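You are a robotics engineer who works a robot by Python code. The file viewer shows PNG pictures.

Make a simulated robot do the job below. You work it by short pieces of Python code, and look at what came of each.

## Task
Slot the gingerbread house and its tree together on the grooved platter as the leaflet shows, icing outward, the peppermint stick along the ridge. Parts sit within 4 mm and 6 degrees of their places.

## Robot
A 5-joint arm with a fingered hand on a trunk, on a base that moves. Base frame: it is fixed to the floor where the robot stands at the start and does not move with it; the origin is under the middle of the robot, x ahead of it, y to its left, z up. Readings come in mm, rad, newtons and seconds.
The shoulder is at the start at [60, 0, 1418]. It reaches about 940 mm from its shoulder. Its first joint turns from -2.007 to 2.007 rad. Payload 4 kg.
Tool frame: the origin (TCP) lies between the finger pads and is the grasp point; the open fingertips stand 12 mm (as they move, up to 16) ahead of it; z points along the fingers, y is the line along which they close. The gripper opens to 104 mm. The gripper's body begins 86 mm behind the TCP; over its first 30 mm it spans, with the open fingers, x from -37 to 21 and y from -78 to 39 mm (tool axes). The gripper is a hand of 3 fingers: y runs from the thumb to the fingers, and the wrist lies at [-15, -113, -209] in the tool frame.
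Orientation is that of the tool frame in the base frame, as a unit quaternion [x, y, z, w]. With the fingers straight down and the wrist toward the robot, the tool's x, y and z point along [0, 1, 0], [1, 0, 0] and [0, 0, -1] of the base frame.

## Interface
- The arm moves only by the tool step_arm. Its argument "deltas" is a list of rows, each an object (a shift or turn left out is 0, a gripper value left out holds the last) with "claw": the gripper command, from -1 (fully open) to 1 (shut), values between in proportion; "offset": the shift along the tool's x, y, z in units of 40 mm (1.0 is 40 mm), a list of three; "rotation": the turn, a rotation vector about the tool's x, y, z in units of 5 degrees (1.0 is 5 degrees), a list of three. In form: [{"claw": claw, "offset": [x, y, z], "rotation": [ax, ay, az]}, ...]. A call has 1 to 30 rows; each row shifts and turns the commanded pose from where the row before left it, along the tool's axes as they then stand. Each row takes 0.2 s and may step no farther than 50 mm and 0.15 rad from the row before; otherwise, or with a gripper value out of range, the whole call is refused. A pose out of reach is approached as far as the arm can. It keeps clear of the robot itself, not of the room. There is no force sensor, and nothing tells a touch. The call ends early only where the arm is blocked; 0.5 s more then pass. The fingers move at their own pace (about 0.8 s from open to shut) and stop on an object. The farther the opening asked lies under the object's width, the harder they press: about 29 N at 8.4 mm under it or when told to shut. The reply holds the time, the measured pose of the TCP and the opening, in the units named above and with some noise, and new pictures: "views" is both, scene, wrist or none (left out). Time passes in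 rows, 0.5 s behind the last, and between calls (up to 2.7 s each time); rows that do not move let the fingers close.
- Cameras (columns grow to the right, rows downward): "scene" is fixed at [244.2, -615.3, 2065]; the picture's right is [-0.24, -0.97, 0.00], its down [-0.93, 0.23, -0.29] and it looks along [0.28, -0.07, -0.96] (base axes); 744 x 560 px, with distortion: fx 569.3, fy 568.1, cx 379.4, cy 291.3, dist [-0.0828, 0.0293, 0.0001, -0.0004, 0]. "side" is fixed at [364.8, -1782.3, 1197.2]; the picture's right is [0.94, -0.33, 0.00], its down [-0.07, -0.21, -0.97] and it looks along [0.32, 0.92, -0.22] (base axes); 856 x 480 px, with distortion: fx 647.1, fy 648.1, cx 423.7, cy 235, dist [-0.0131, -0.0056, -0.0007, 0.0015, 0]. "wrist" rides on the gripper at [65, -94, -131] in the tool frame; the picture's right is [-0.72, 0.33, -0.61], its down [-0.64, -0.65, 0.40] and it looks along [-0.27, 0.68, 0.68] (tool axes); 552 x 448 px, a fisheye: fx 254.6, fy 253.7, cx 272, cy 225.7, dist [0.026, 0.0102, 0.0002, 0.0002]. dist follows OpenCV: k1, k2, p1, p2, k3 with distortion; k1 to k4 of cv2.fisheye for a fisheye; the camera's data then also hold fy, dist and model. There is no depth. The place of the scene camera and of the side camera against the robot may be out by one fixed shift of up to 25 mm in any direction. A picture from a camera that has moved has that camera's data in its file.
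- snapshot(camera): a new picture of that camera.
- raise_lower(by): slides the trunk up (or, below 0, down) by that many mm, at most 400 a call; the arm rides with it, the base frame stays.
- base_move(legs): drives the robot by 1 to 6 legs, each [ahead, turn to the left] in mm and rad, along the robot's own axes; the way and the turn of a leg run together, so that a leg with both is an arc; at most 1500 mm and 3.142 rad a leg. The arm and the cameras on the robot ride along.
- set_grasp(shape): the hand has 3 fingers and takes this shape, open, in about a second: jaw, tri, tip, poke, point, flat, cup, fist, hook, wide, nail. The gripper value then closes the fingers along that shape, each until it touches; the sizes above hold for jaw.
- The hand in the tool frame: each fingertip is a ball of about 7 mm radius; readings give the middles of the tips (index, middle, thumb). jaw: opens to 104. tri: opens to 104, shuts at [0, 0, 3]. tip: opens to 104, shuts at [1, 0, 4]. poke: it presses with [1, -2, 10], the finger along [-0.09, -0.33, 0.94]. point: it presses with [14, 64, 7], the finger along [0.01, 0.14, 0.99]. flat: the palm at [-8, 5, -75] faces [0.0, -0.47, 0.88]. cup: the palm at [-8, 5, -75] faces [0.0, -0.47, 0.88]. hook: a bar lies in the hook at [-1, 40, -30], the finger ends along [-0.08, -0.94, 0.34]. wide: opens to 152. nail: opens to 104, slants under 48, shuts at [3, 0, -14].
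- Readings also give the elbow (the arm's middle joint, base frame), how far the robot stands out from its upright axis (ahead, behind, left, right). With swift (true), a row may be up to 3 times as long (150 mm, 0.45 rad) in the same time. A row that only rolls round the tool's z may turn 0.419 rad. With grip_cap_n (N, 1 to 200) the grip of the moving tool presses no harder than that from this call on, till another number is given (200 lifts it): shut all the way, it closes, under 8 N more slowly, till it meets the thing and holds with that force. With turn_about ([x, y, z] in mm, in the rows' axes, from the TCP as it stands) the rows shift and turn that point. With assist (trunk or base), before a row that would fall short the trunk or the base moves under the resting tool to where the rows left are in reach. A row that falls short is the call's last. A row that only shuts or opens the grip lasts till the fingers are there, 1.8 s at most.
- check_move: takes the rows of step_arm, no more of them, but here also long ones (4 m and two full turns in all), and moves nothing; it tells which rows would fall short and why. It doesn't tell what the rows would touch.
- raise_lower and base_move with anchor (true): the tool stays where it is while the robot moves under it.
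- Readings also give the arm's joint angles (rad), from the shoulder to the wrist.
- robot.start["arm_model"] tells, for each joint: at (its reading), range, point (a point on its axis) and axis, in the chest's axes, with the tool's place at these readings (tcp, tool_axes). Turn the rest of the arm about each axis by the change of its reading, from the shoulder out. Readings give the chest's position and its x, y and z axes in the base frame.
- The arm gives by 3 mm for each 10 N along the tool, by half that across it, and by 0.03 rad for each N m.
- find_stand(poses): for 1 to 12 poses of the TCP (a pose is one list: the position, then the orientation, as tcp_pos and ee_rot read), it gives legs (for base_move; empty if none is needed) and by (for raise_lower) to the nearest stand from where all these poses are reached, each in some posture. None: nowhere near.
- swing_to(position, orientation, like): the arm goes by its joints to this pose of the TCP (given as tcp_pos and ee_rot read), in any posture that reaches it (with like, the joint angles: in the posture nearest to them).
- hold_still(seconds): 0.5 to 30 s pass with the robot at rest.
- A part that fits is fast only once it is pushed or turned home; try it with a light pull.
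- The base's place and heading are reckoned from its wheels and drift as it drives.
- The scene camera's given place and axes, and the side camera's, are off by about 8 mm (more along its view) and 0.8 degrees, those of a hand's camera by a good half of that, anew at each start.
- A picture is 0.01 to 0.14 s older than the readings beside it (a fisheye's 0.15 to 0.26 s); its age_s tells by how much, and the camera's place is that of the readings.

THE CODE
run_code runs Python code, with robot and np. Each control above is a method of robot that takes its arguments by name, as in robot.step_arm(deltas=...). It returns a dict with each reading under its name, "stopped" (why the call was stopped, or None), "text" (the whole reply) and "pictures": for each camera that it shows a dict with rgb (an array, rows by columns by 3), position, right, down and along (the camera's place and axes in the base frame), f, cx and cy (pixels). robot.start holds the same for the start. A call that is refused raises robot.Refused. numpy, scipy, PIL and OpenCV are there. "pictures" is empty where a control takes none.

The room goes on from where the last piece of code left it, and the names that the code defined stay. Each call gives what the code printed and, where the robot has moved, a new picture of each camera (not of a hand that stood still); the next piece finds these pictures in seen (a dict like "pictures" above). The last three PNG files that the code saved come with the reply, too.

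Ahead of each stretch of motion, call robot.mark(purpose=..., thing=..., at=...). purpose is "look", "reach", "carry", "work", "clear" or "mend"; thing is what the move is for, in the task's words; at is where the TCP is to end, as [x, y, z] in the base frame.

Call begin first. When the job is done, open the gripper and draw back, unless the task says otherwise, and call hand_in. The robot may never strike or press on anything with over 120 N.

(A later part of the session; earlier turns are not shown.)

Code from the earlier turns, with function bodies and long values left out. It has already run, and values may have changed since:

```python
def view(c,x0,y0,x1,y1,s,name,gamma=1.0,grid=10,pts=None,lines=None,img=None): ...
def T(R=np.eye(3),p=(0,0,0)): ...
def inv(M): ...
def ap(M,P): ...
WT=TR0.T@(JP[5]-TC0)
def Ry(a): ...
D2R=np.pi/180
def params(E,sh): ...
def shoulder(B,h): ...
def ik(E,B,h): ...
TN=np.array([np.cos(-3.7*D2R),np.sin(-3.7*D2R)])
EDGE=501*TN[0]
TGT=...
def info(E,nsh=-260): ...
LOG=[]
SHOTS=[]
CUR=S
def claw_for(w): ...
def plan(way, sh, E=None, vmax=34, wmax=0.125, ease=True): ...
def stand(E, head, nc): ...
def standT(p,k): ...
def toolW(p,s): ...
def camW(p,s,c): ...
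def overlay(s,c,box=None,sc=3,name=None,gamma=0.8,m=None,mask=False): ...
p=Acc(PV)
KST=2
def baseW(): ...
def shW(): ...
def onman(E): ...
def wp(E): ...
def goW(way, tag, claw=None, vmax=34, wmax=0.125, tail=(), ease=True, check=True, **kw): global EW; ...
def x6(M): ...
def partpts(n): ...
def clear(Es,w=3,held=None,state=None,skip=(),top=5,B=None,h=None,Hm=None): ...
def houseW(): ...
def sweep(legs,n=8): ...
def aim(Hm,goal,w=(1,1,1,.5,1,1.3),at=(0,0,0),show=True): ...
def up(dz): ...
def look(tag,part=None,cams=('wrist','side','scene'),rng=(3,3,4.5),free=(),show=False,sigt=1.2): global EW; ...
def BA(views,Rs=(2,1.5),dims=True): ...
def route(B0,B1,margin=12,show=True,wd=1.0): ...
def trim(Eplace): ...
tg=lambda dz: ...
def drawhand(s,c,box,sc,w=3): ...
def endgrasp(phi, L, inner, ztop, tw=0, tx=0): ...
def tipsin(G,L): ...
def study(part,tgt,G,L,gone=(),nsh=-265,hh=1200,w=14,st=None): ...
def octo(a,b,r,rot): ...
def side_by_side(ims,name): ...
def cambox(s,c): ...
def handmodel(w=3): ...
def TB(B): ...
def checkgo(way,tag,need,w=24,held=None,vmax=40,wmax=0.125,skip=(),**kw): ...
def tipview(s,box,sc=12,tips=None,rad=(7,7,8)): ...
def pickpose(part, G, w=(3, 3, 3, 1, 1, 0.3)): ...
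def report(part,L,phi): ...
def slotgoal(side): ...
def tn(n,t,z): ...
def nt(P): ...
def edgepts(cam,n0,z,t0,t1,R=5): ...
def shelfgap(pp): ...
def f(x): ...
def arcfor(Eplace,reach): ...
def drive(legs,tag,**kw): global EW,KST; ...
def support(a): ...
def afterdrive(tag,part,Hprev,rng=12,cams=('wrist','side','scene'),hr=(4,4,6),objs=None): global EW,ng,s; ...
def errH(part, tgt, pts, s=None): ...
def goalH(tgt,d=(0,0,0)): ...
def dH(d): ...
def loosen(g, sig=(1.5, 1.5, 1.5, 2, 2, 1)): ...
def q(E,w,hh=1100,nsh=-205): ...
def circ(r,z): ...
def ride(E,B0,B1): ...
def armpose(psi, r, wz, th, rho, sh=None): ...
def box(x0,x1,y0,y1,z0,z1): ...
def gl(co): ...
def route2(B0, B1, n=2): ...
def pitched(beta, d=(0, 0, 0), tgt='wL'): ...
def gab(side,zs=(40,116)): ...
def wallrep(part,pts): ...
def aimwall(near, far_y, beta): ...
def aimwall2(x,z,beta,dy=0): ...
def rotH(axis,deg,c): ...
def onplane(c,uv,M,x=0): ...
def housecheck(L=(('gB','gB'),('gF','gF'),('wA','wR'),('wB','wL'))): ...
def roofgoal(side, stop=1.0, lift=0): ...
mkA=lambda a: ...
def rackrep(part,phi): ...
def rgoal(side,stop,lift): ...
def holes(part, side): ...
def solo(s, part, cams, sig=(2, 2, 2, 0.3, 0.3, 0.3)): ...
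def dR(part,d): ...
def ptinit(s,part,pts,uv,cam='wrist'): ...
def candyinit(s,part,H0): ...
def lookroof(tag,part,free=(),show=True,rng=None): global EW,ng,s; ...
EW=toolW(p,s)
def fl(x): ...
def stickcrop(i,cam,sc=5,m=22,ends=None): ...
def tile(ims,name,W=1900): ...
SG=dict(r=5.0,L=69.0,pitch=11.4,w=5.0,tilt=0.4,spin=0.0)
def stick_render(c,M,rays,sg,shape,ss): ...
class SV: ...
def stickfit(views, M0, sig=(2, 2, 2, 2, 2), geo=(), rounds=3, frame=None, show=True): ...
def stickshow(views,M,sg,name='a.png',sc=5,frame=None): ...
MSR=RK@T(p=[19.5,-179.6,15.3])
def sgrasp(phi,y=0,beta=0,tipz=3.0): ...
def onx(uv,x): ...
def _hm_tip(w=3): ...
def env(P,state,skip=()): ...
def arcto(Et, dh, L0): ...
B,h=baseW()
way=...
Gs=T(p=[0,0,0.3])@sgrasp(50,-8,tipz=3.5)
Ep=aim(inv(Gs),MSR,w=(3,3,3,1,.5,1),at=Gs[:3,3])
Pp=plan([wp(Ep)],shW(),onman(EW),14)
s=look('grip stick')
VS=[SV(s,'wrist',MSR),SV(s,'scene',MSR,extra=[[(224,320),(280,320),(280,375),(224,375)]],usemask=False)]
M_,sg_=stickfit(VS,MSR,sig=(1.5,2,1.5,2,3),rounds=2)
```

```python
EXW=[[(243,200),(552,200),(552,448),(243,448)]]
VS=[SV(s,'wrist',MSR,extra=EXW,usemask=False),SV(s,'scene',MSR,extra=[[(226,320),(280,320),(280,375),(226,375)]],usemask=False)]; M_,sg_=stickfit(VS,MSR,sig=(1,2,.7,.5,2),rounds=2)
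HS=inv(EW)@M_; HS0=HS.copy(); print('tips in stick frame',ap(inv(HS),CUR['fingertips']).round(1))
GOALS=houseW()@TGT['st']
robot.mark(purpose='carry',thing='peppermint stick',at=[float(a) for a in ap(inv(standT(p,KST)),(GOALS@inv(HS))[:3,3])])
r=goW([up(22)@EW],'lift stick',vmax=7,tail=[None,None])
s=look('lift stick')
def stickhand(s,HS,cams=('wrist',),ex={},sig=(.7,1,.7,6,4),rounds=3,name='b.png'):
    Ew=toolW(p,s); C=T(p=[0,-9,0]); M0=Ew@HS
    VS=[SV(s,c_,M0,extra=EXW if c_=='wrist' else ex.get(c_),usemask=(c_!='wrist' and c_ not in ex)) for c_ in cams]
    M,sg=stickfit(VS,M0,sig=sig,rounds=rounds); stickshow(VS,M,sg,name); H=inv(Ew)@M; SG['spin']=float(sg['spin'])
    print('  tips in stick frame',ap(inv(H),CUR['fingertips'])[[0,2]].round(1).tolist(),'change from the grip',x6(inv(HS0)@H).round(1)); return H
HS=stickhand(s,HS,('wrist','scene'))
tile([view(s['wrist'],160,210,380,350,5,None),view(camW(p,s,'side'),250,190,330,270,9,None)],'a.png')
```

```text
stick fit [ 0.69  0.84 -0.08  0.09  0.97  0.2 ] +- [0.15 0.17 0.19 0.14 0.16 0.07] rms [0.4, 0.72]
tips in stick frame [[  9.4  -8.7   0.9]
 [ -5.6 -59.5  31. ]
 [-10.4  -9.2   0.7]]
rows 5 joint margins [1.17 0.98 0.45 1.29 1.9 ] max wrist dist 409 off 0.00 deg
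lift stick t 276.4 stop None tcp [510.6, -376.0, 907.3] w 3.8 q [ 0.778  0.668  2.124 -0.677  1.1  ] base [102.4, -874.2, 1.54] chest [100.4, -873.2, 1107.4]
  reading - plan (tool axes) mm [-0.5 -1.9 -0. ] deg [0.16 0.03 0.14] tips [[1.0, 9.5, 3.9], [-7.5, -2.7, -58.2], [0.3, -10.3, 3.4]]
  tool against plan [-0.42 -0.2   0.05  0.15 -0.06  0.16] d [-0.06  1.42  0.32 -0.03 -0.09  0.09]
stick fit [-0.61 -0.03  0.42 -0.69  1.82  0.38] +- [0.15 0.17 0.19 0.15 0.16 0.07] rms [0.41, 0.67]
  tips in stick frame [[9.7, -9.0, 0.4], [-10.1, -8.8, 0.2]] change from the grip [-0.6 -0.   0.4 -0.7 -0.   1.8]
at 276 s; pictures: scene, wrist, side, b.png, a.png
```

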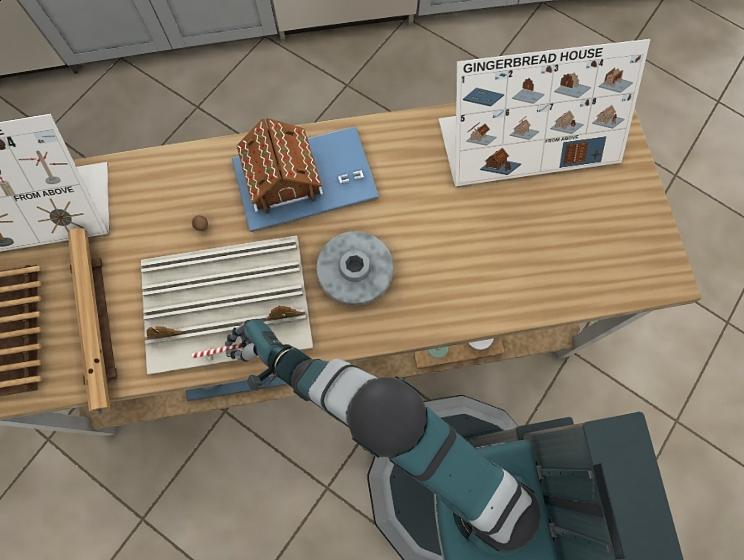

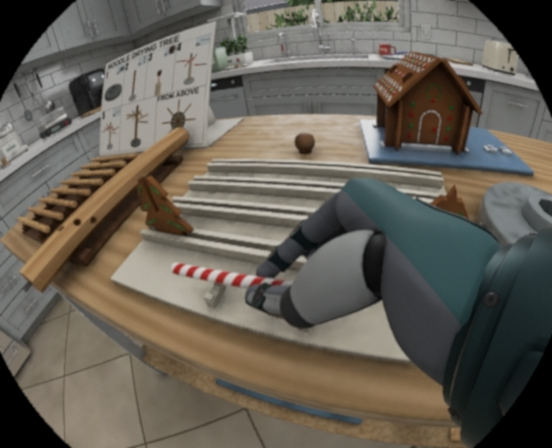

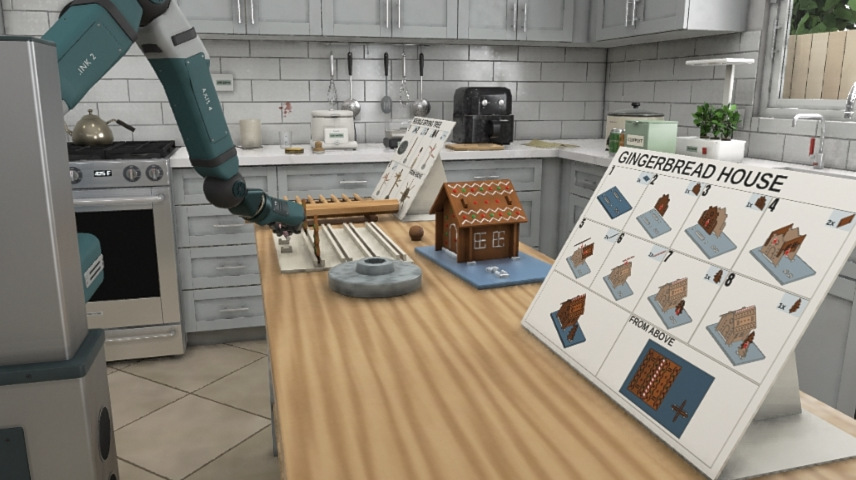

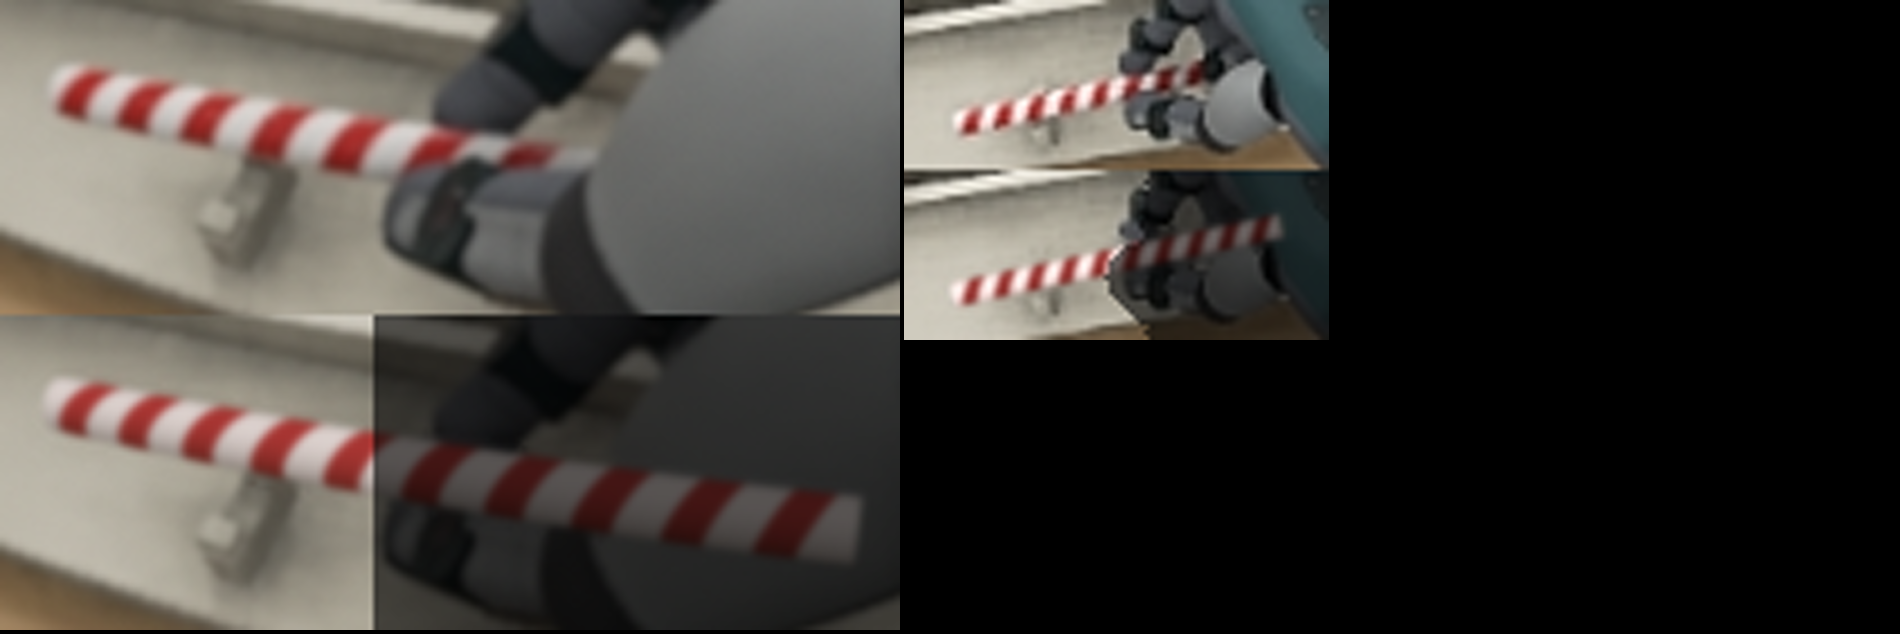

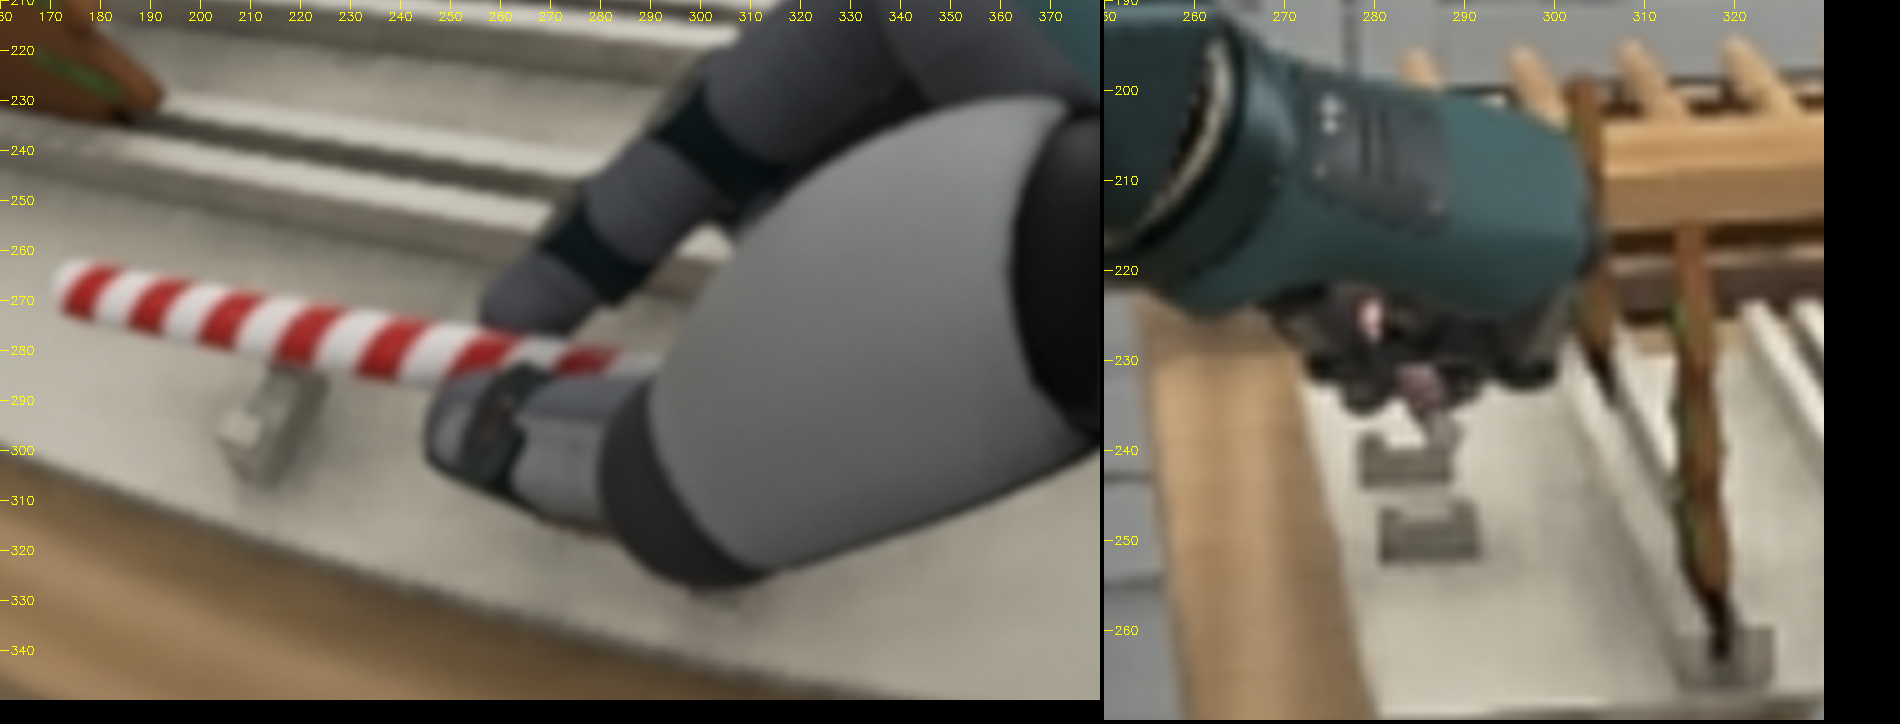

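```python
STK=None; _pp0=partpts
def partpts(n):
    if n=='stick': return np.array([[5*np.cos(a),y,5*np.sin(a)] for y in np.linspace(-70,70,29) for a in np.arange(8)*np.pi/4])
    return _pp0(n)
def spun(beta): return GOALS@T(Ry(beta*D2R))@inv(HS)
for beta in(0,4,8): print(beta,info(spun(beta),-262),ap(inv(GOALS)@spun(beta),CUR['fingertips'])[[0,2]].round(1).tolist())
Epl=spun(5); B,h=baseW()
B2=stand(Epl,55*D2R,-297); print(B2,ik(Epl,B2,h)); lg=route2(B,B2)
psi_,th_,rho_,_=params(Epl,shoulder(B2,h)); q1=(B2[2]-psi_)/D2R; print(q1,th_/D2R,rho_/D2R,ap(Epl,WT))
Ec=armpose(B[2]/D2R-q1,420,ap(Epl,WT)[2]+30,th_/D2R,rho_/D2R); print(Ec[:3,3].round(0))
P0,th0,rho0=wp(EW); Em=armpose(22,410,ap(Epl,WT)[2]+10,th_/D2R,rho_/D2R)
way=[(P0+[0,0,70],th0,rho0),wp(Em),wp(Ec)]; Pp=plan(way,shW(),onman(EW),38,0.09); print(len(Pp))
clear(Pp,w=6,held='stick',Hm=HS,B=B,h=h)
EWs=EW; EW=Ec; sw=sweep(lg,12); EW=EWs; clear(sw,w=6,held='stick',Hm=HS); print(sw[-1][:3,3].round(0))
```

```text
0 psi -43.9 th 120.7 roll   63.6 reach  675 wrist z 1149 shoulder  240    21 [[9.7, -9.0, 0.4], [-10.1, -8.8, 0.2]]
4 psi -42.1 th 123.6 roll   66.8 reach  660 wrist z 1157 shoulder  238   -13 [[9.8, -9.0, -0.3], [-10.0, -8.8, 0.9]]
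8 psi -40.1 th 126.4 roll   70.3 reach  644 wrist z 1165 shoulder  235   -50 [[9.7, -9.0, -1.0], [-9.9, -8.8, 1.6]]
[199.012 -67.542   0.96 ] (array([1.687, 1.055, 0.856, 0.258, 1.181]), np.float64(662.4748757547361), np.float64(-0.0001199344073254807))
legs [[686.0, -0.4], [120.0, -30.7]] n from -334 to -297
96.66829586058401 124.26746440321526 67.69391648516267 [ 726.777 -457.463 1159.156]
[ 726. -878. 1057.]
18
  clear: stick-cradle 32.0@0, palm-tB 33.4@0, middle-tB 36.7@0, thumb-cradle 39.9@0, index-cradle 40.3@0
  clear: stick-rB 34.4@4, stick-rA 36.2@4, stick-gF 52.9@4, index-rB 78.6@5, index-rA 78.7@5
[ 718. -398. 1057.]
at 276 s; pictures: none, as the robot has not moved
```

```python
Ec=armpose(B[2]/D2R-q1,395,ap(Epl,WT)[2]+30,th_/D2R,rho_/D2R); Em=armpose(22,395,ap(Epl,WT)[2]+10,th_/D2R,rho_/D2R)
way=[(P0+[0,0,70],th0,rho0),wp(Em),wp(Ec)]
r=goW(way,'raise stick',vmax=38,wmax=0.09,tail=[None,None])
s=look('raise stick'); HS=stickhand(s,HS,('wrist','scene','side'))
Epl=spun(4); print(info(Epl,-262))
```

```text
rows 18 joint margins [0.27 0.57 0.4  1.38 1.82] max wrist dist 403 off 0.00 deg
raise stick t 280.6 stop None tcp [691.8, -863.6, 1054.6] w 4.2 q [ 1.686  0.274  2.133 -0.241  1.182] base [102.4, -874.2, 1.54] chest [100.4, -873.2, 1107.4]
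  reading - plan (tool axes) mm [-1.4 -0.6  2.6] deg [ 0.    0.01 -0.01] tips [[1.0, 9.5, 3.9], [-7.5, -2.7, -58.2], [0.9, -9.9, 3.4]]
  tool against plan [-0.65 -0.58  1.28  0.02  0.18  0.15] d [ 1.18 -0.07 -1.06  0.02  0.16  0.22]
stick fit [-0.32 -0.19  1.05 -0.81 -0.28  0.35] +- [0.09 0.11 0.14 0.1  0.1  0.05] rms [0.41, 0.61, 1.41]
  tips in stick frame [[10.1, -8.7, -0.8], [-9.3, -8.3, -0.5]] change from the grip [-0.9 -0.2  1.5 -1.5 -0.   1.6]
psi -41.5 th 123.0 roll   67.5 reach  652 wrist z 1154 shoulder  237   -24
at 281 s; pictures: scene, wrist, side, b.png
```

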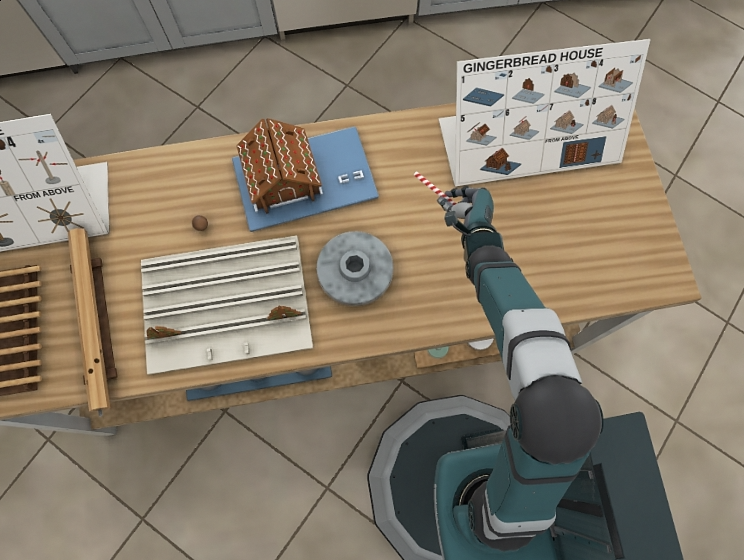

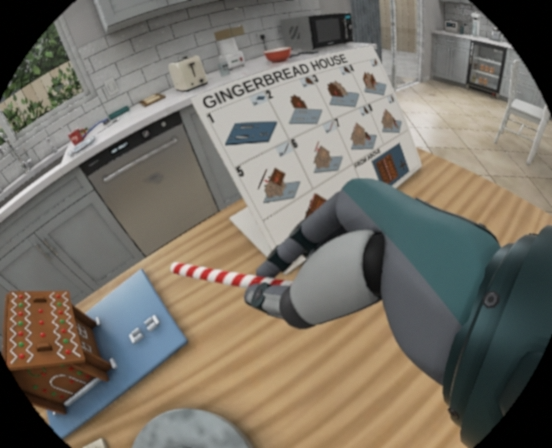

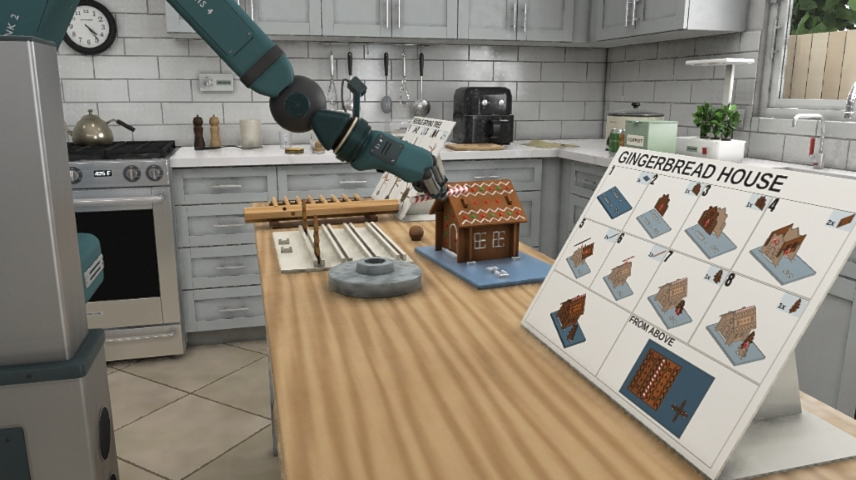

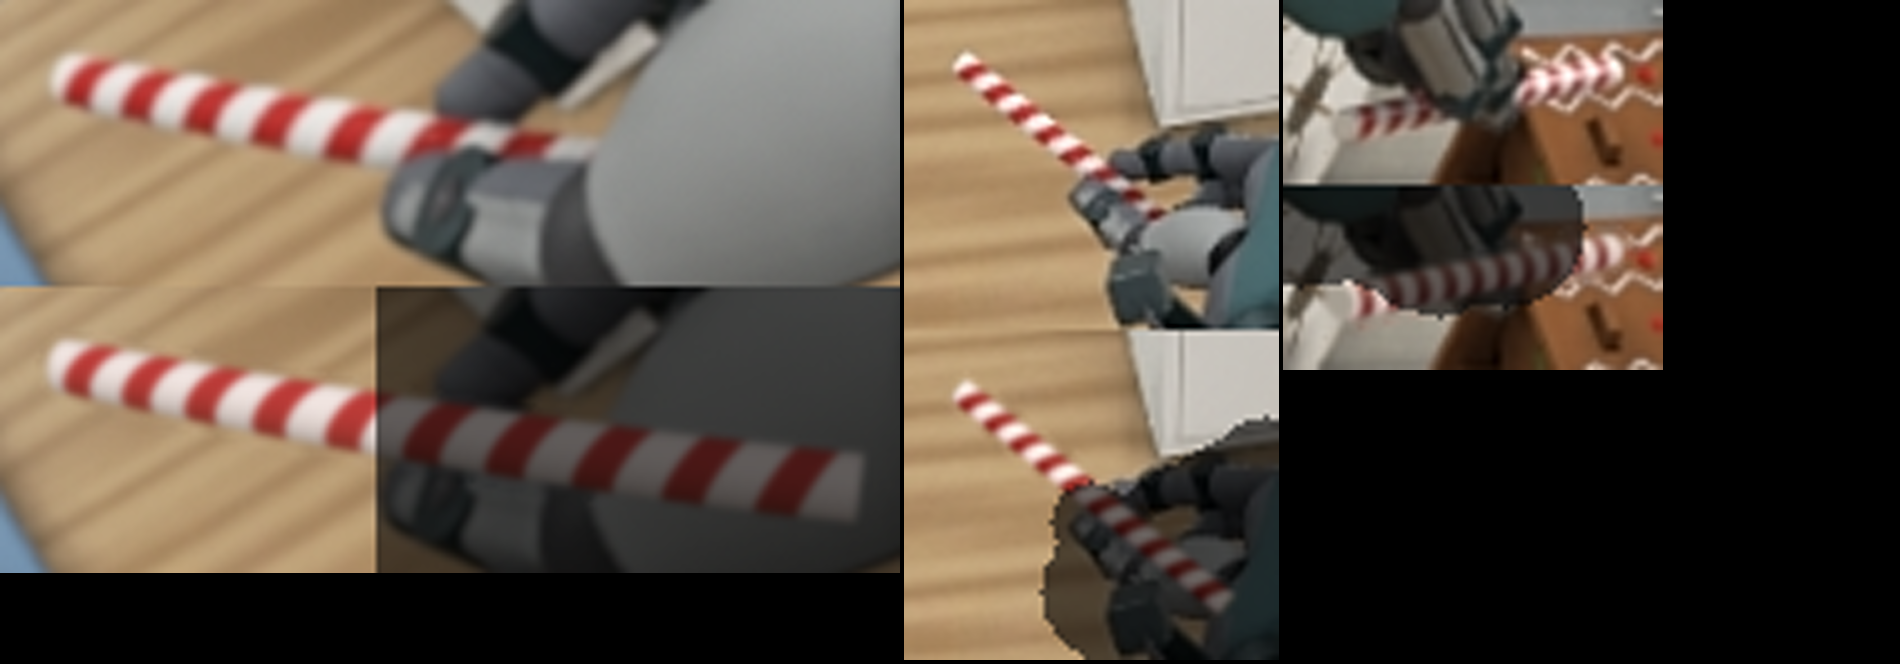

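```python
B,h=baseW(); B2=stand(Epl,55*D2R,-298); lg=route2(B,B2); sw=sweep(lg,12); c_=clear(sw,w=6,held='stick',Hm=HS); assert c_>25
r=drive(lg,'drive ridge'); s=afterdrive('stand ridge',None,None,rng=20)
B,h=baseW(); print(B[:2].round(1),B[2]/D2R,B[:2]@TN-EDGE,h)
HS=stickhand(s,HS,('wrist','scene','side'))
for beta in(0,4,8): print(beta,'trim',round(trim(spun(beta))[0],1),ik(spun(beta),B,h)[1].round(0))
overlay(s,'wrist',None,2,'a.png')
```

```text
legs [[684.0, -0.2], [120.0, -30.9]] n from -334 to -298
  clear: stick-rB 53.4@4, stick-rA 54.7@4, stick-gF 74.6@4, index-rB 102.2@5, index-rA 102.3@5
drive ridge t 285.9 stop None tcp [673.1, -373.3, 1053.5] w 5.5 q [ 1.688  0.278  2.133 -0.243  1.18 ] base [162.9, -70.9, 0.989] chest [166.4, -73.3, 1108.4]
relocate [ 0.7  0.  -6.   0. ] 1271
stand ridge/wr n910 0.17
   d_96 [ 0.    0.01 -0.   -0.08  0.13 -0.1 ] +- [0.51 0.6  0.54 0.1  0.06 0.09]
   stand16 [36.36  3.39  0.   -0.01 -0.01 -2.08] +- [1.11 1.47 0.41 0.04 0.04 0.12]
stand ridge/wr n910 0.17 | stand ridge/si n952 0.18 | stand ridge/sc n815 0.17
   d_96 [ 0.01  0.01 -0.   -0.08  0.13 -0.1 ] +- [0.51 0.6  0.54 0.1  0.06 0.09]
   stand16 [36.36  3.39  0.   -0.01 -0.01 -2.08] +- [1.11 1.47 0.41 0.04 0.04 0.12]
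[202.5 -69.6] 54.44433581227737 -293.4019237527227 1108.4034264651734
stick fit [ 1.22  0.92 -1.39  0.89 -4.16  0.22] +- [0.09 0.1  0.11 0.1  0.1  0.04] rms [0.6, 0.79, 1.04]
  tips in stick frame [[7.8, -8.4, 1.4], [-10.4, -10.5, 1.5]] change from the grip [ 0.3  0.7  0.1 -0.6 -0.1 -2.6]
0 trim -34.0 652.0
4 trim -61.9 659.0
8 trim -93.5 666.0
at 286 s; pictures: scene, wrist, side, b.png, a.png
```

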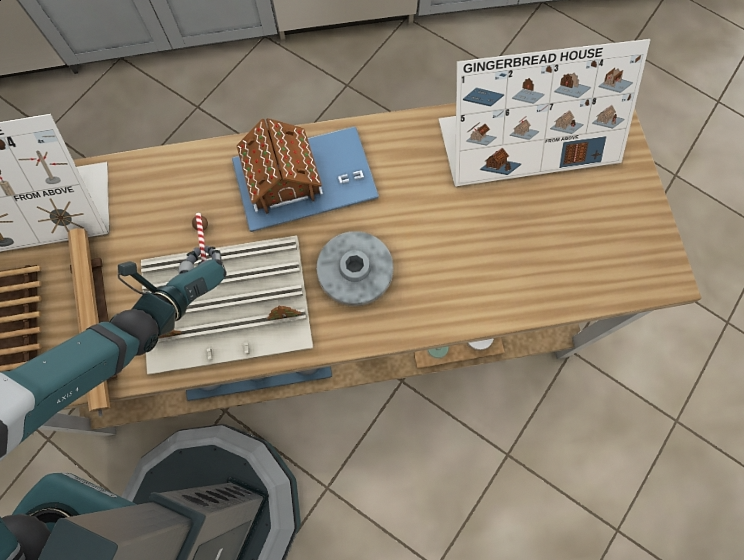

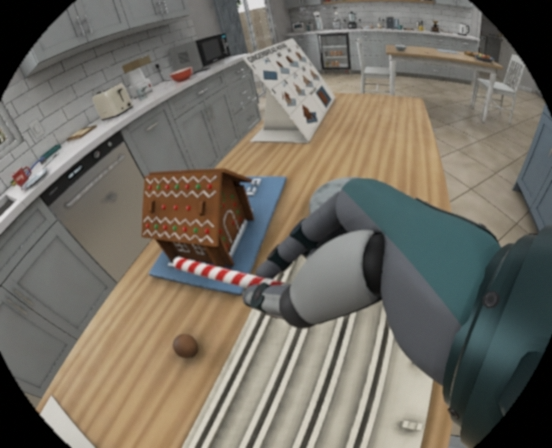

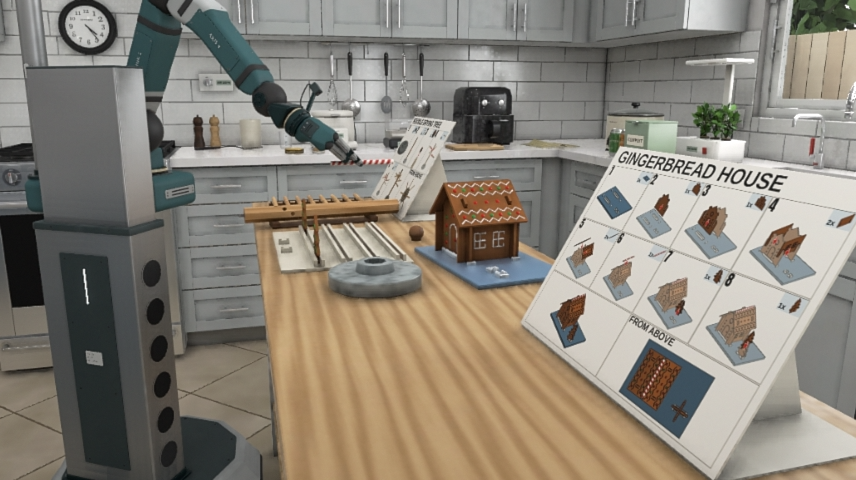

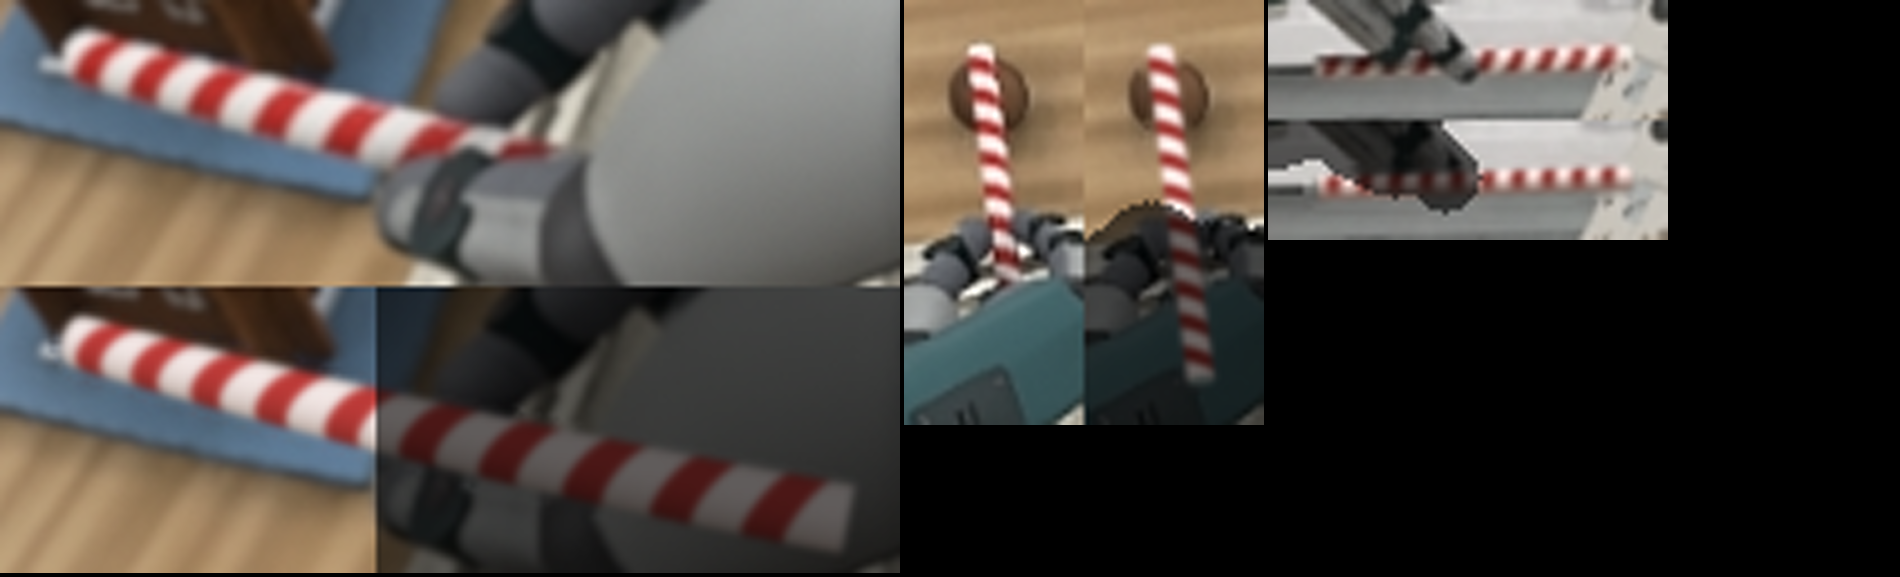

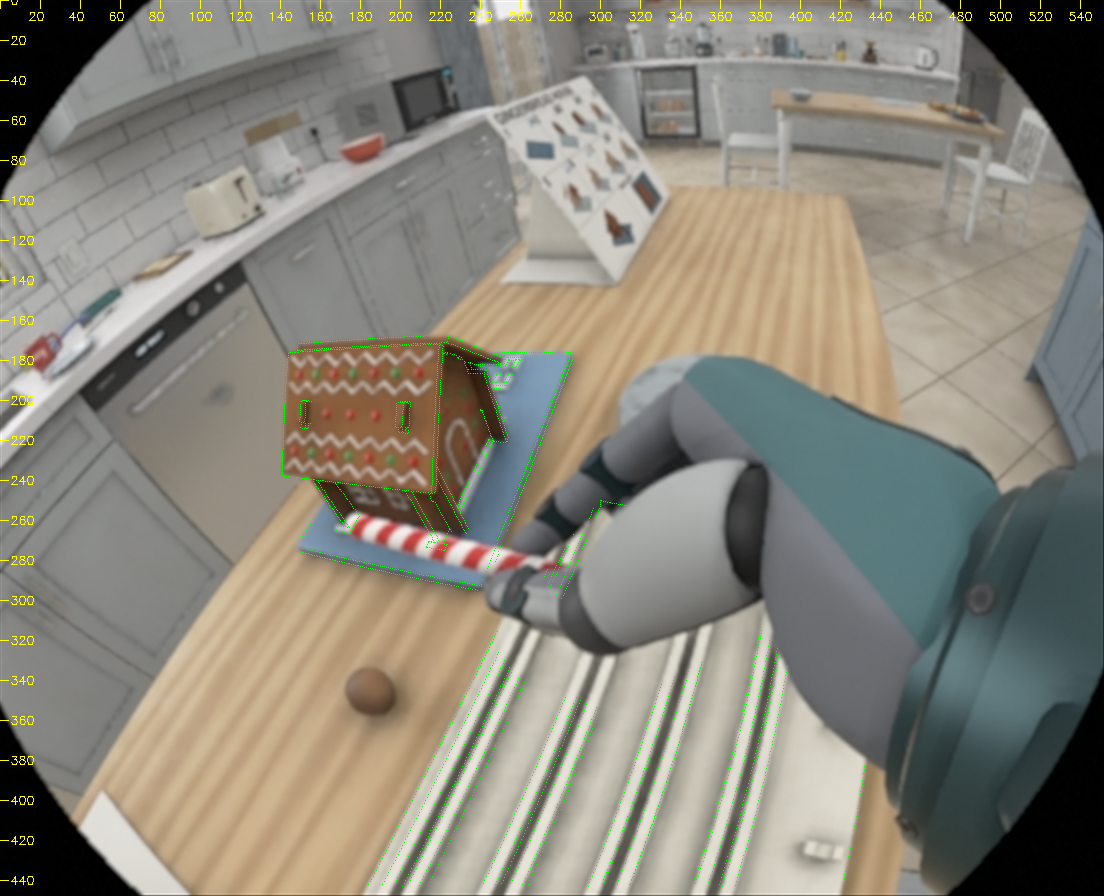

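```python
for a in LOG[-5:]: print(a[0],a[1]['time'],a[1]['grip_width'],a[1]['fingertips'])
print(LOG[-1][1]['text'])
tile([view(SHOTS[i]['wrist'],225,235,325,335,6,None,gamma=0.8) for i in(94,95,96)]+[view(camW(p,s,'side'),325,135,400,180,12,None),view(camW(p,s,'scene'),175,205,235,285,10,None)],'a.png')
```

```text
down stick 273.1 24.2 [[0.1, 20.2, 4.1], [-9.3, -3.8, -47.1], [-1.3, -21.5, 2.7]]
grip stick 274.9 3.8 [[1.0, 9.5, 3.9], [-9.1, -4.6, -54.5], [0.3, -10.3, 3.4]]
lift stick 276.4 3.8 [[1.0, 9.5, 3.9], [-7.5, -2.7, -58.2], [0.3, -10.3, 3.4]]
raise stick 280.6 4.2 [[1.0, 9.5, 3.9], [-7.5, -2.7, -58.2], [0.9, -9.9, 3.4]]
drive ridge 285.9 5.5 [[1.9, 7.7, 4.0], [-7.5, -2.7, -58.2], [0.9, -10.5, 2.7]]
Traceback (most recent call last):
  File "code176", line 2, in <module>
    print(LOG[-1][1]['text'])
          ~~~~~~~~~~^^^^^^^^
KeyError: 'text'
at 286 s; pictures: none, as the robot has not moved
```

```python
tile([view(SHOTS[i]['wrist'],225,235,325,335,6,None,gamma=0.8) for i in(94,95,96)]+[view(camW(p,s,'side'),325,135,400,180,12,None),view(camW(p,s,'scene'),175,205,235,285,10,None)],'a.png')
print([a['tag'] for a in SHOTS[92:]])
```

```text
['down stick', 'grip stick', 'lift stick', 'raise stick', 'stand ridge']
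at 286 s; pictures: a.png
```

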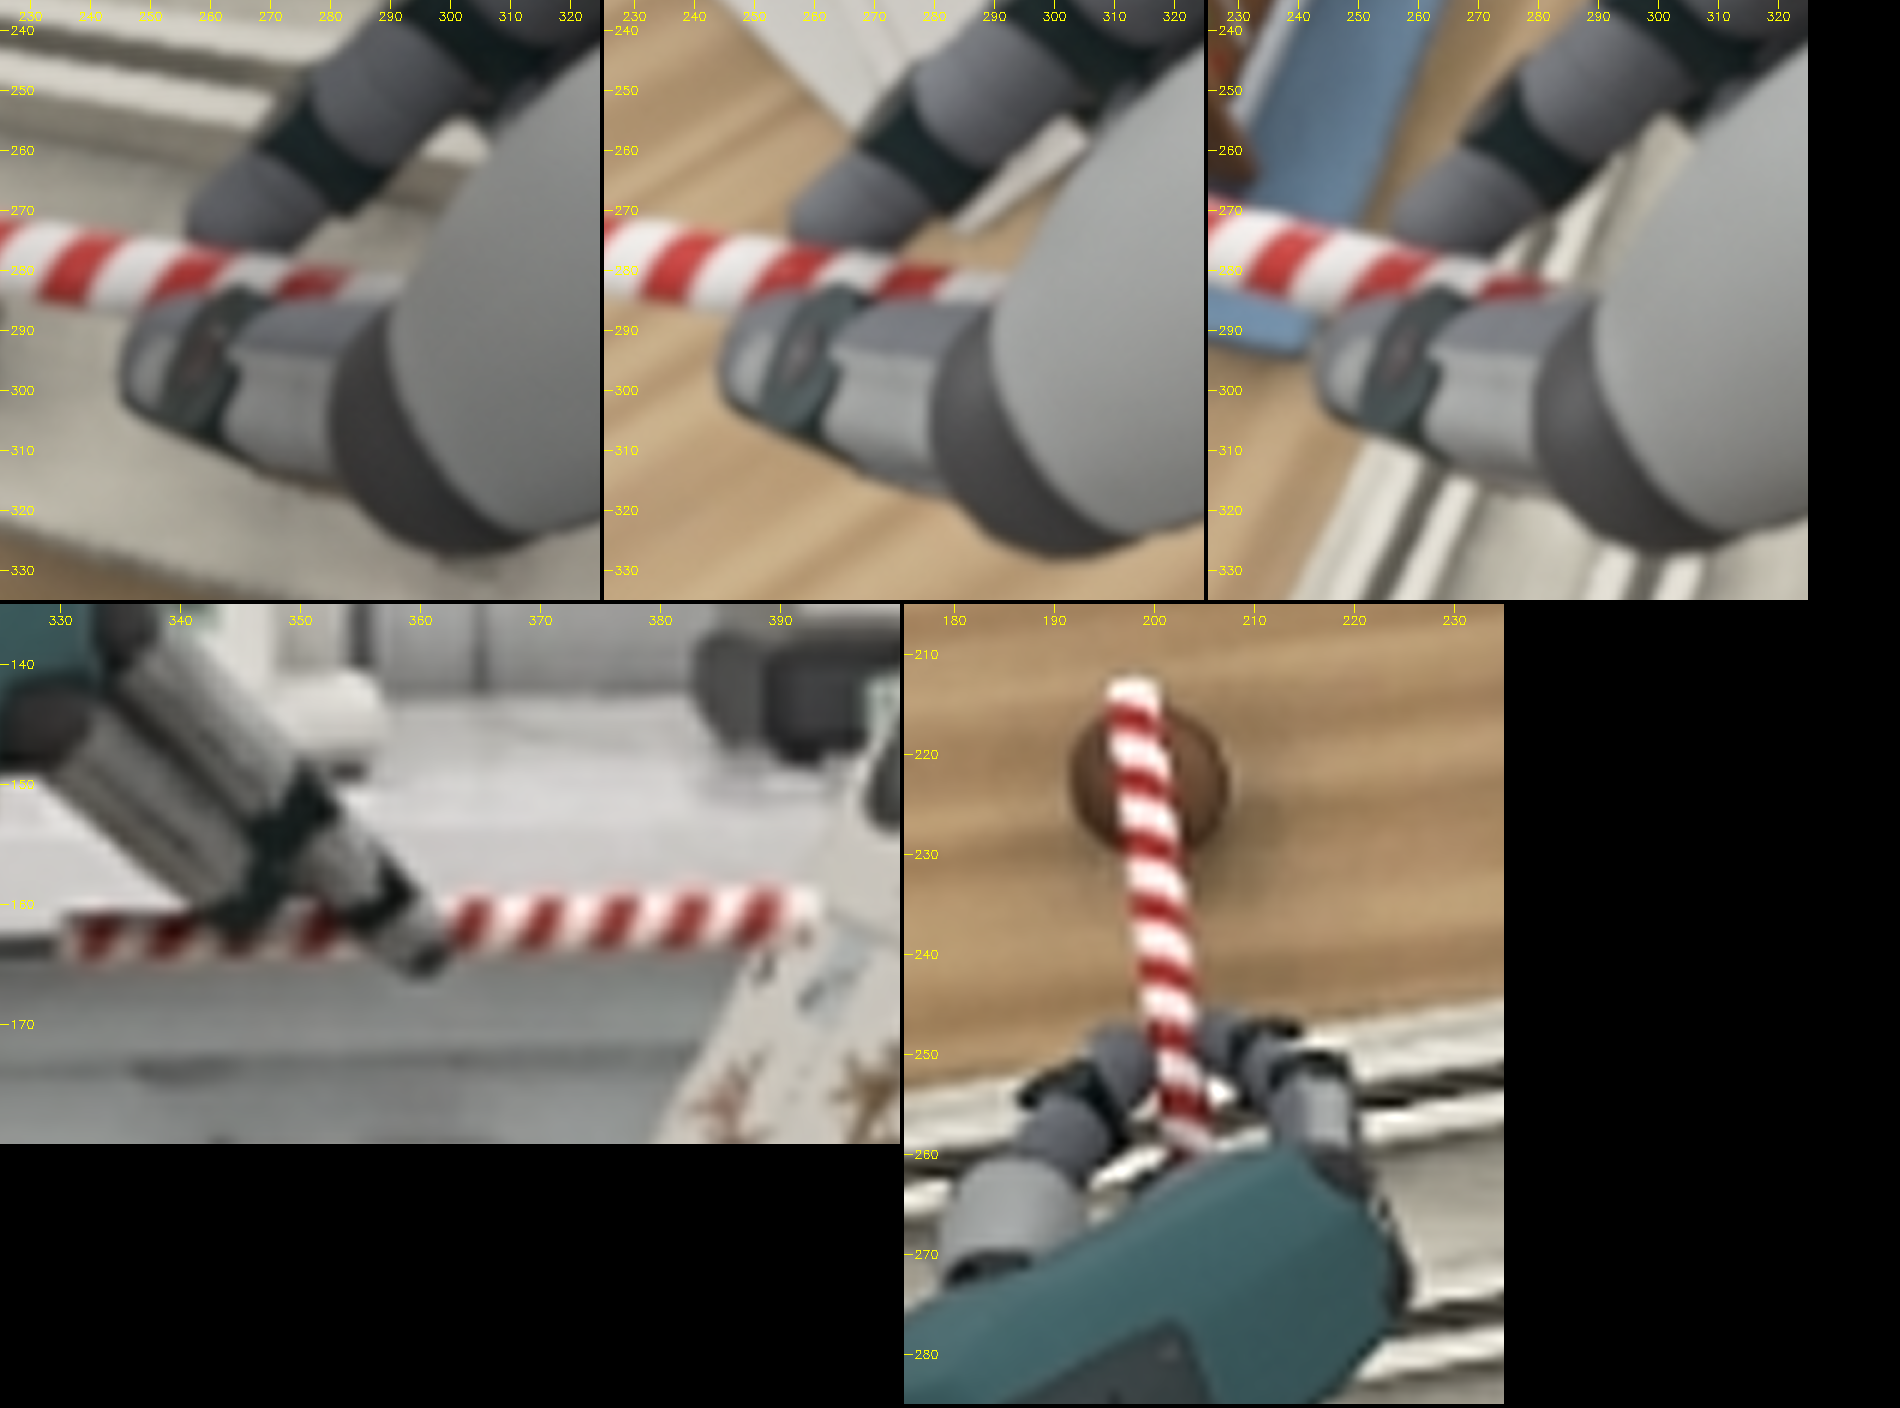

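```python
def stickaim(dz,d=(0,0,0),show=True): return aim(HS,GOALS@T(p=[d[0],d[1],dz]),w=(3,3,3,3,.05,3),show=show)
def stickerr(H=None):
    M=inv(houseW())@EW@(HS if H is None else H); e=ap(M,[[0,-70,0],[0,0,0],[0,70,0]]); print('  stick in house frame: near',e[0].round(1),'mid',e[1].round(1),'far',e[2].round(1),'tips',ap(inv(houseW())@EW,CUR['fingertips'])[[0,2]].round(1).tolist()); return e
E1=stickaim(14); B,h=baseW(); print(ik(E1,B,h)); P0,th0,rho0=wp(EW); P1,th1,rho1=wp(E1)
way=[(np.r_[0.25*P0[:2]+0.75*P1[:2],1058],th1,rho1),wp(E1)]; Pp=plan(way,shW(),onman(EW),30,0.09); c_=clear(Pp,w=6,held='stick',Hm=HS,B=B,h=h,top=7); assert c_>6
robot.mark(purpose='carry',thing='peppermint stick',at=[float(a) for a in ap(inv(standT(p,KST)),stickaim(2,show=False)[:3,3])])
r=goW(way,'over ridge',vmax=30,wmax=0.09,tail=[None,None])
s=look('over ridge',free=['stand%d'%KST],show=True); HS=stickhand(s,HS,('wrist','scene','side')); e=stickerr()
tile([view(s['wrist'],140,215,340,365,5,None),view(camW(p,s,'side'),425,150,535,215,8,None),view(camW(p,s,'scene'),235,105,305,195,9,None)],'a.png')
```

```text
best reachable error [-0.    0.   -0.   -0.   -5.65 -0.  ]
(array([1.678, 0.986, 1.009, 0.044, 1.028]), np.float64(643.8139715287082), np.float64(-1.0388913474710574e-17))
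  clear: thumb-rB 8.4@9, index-rA 9.1@9, stick-rA 10.6@9, stick-rB 11.0@9, stick-gF 13.5@9, thumb-rA 13.6@9, stick-gB 13.8@9
rows 10 joint margins [0.27 0.62 0.47 1.75 1.84] max wrist dist 644 off 0.00 deg
over ridge t 288.4 stop None tcp [880.0, -535.1, 1038.9] w 5.5 q [1.677 0.993 1.    0.051 1.028] base [162.8, -71.0, 0.991] chest [166.6, -73.2, 1108.4]
  reading - plan (tool axes) mm [-0.5 -1.1  2.9] deg [ 0.07 -0.01  0.09] tips [[1.9, 7.7, 4.0], [-7.5, -2.7, -58.2], [0.9, -10.5, 2.7]]
over ridge/wr n494 0.32 | over ridge/si n938 0.18 | over ridge/sc n666 0.17
   d_97 [-0.06  0.    0.05 -0.19 -0.26 -0.28] +- [0.53 0.6  0.55 0.1  0.05 0.09]
   stand16 [34.59  1.16 -0.06 -0.04  0.03 -1.77] +- [1.33 1.73 0.43 0.04 0.03 0.12]
  tool against plan [-0.53 -0.83  2.33 -0.07 -0.28 -0.21] d [-0.06  0.    0.05 -0.19 -0.26 -0.28]
stick fit [-1.05 -0.94  1.16 -0.47 -0.46  0.13] +- [0.09 0.09 0.12 0.1  0.11 0.04] rms [0.5, 1.57, 1.01]
  tips in stick frame [[8.9, -7.4, 0.2], [-9.3, -9.7, 0.2]] change from the grip [-0.8 -0.2  1.2 -1.1 -0.  -3.1]
  stick in house frame: near [-67.8   4.6 168.5] mid [  2.2   4.4 167.6] far [ 72.2   4.2 166.7] tips [[-5.2, -4.4, 168.7], [-7.5, 13.6, 167.0]]
at 288 s; pictures: scene, wrist, side, b.png, a.png
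```

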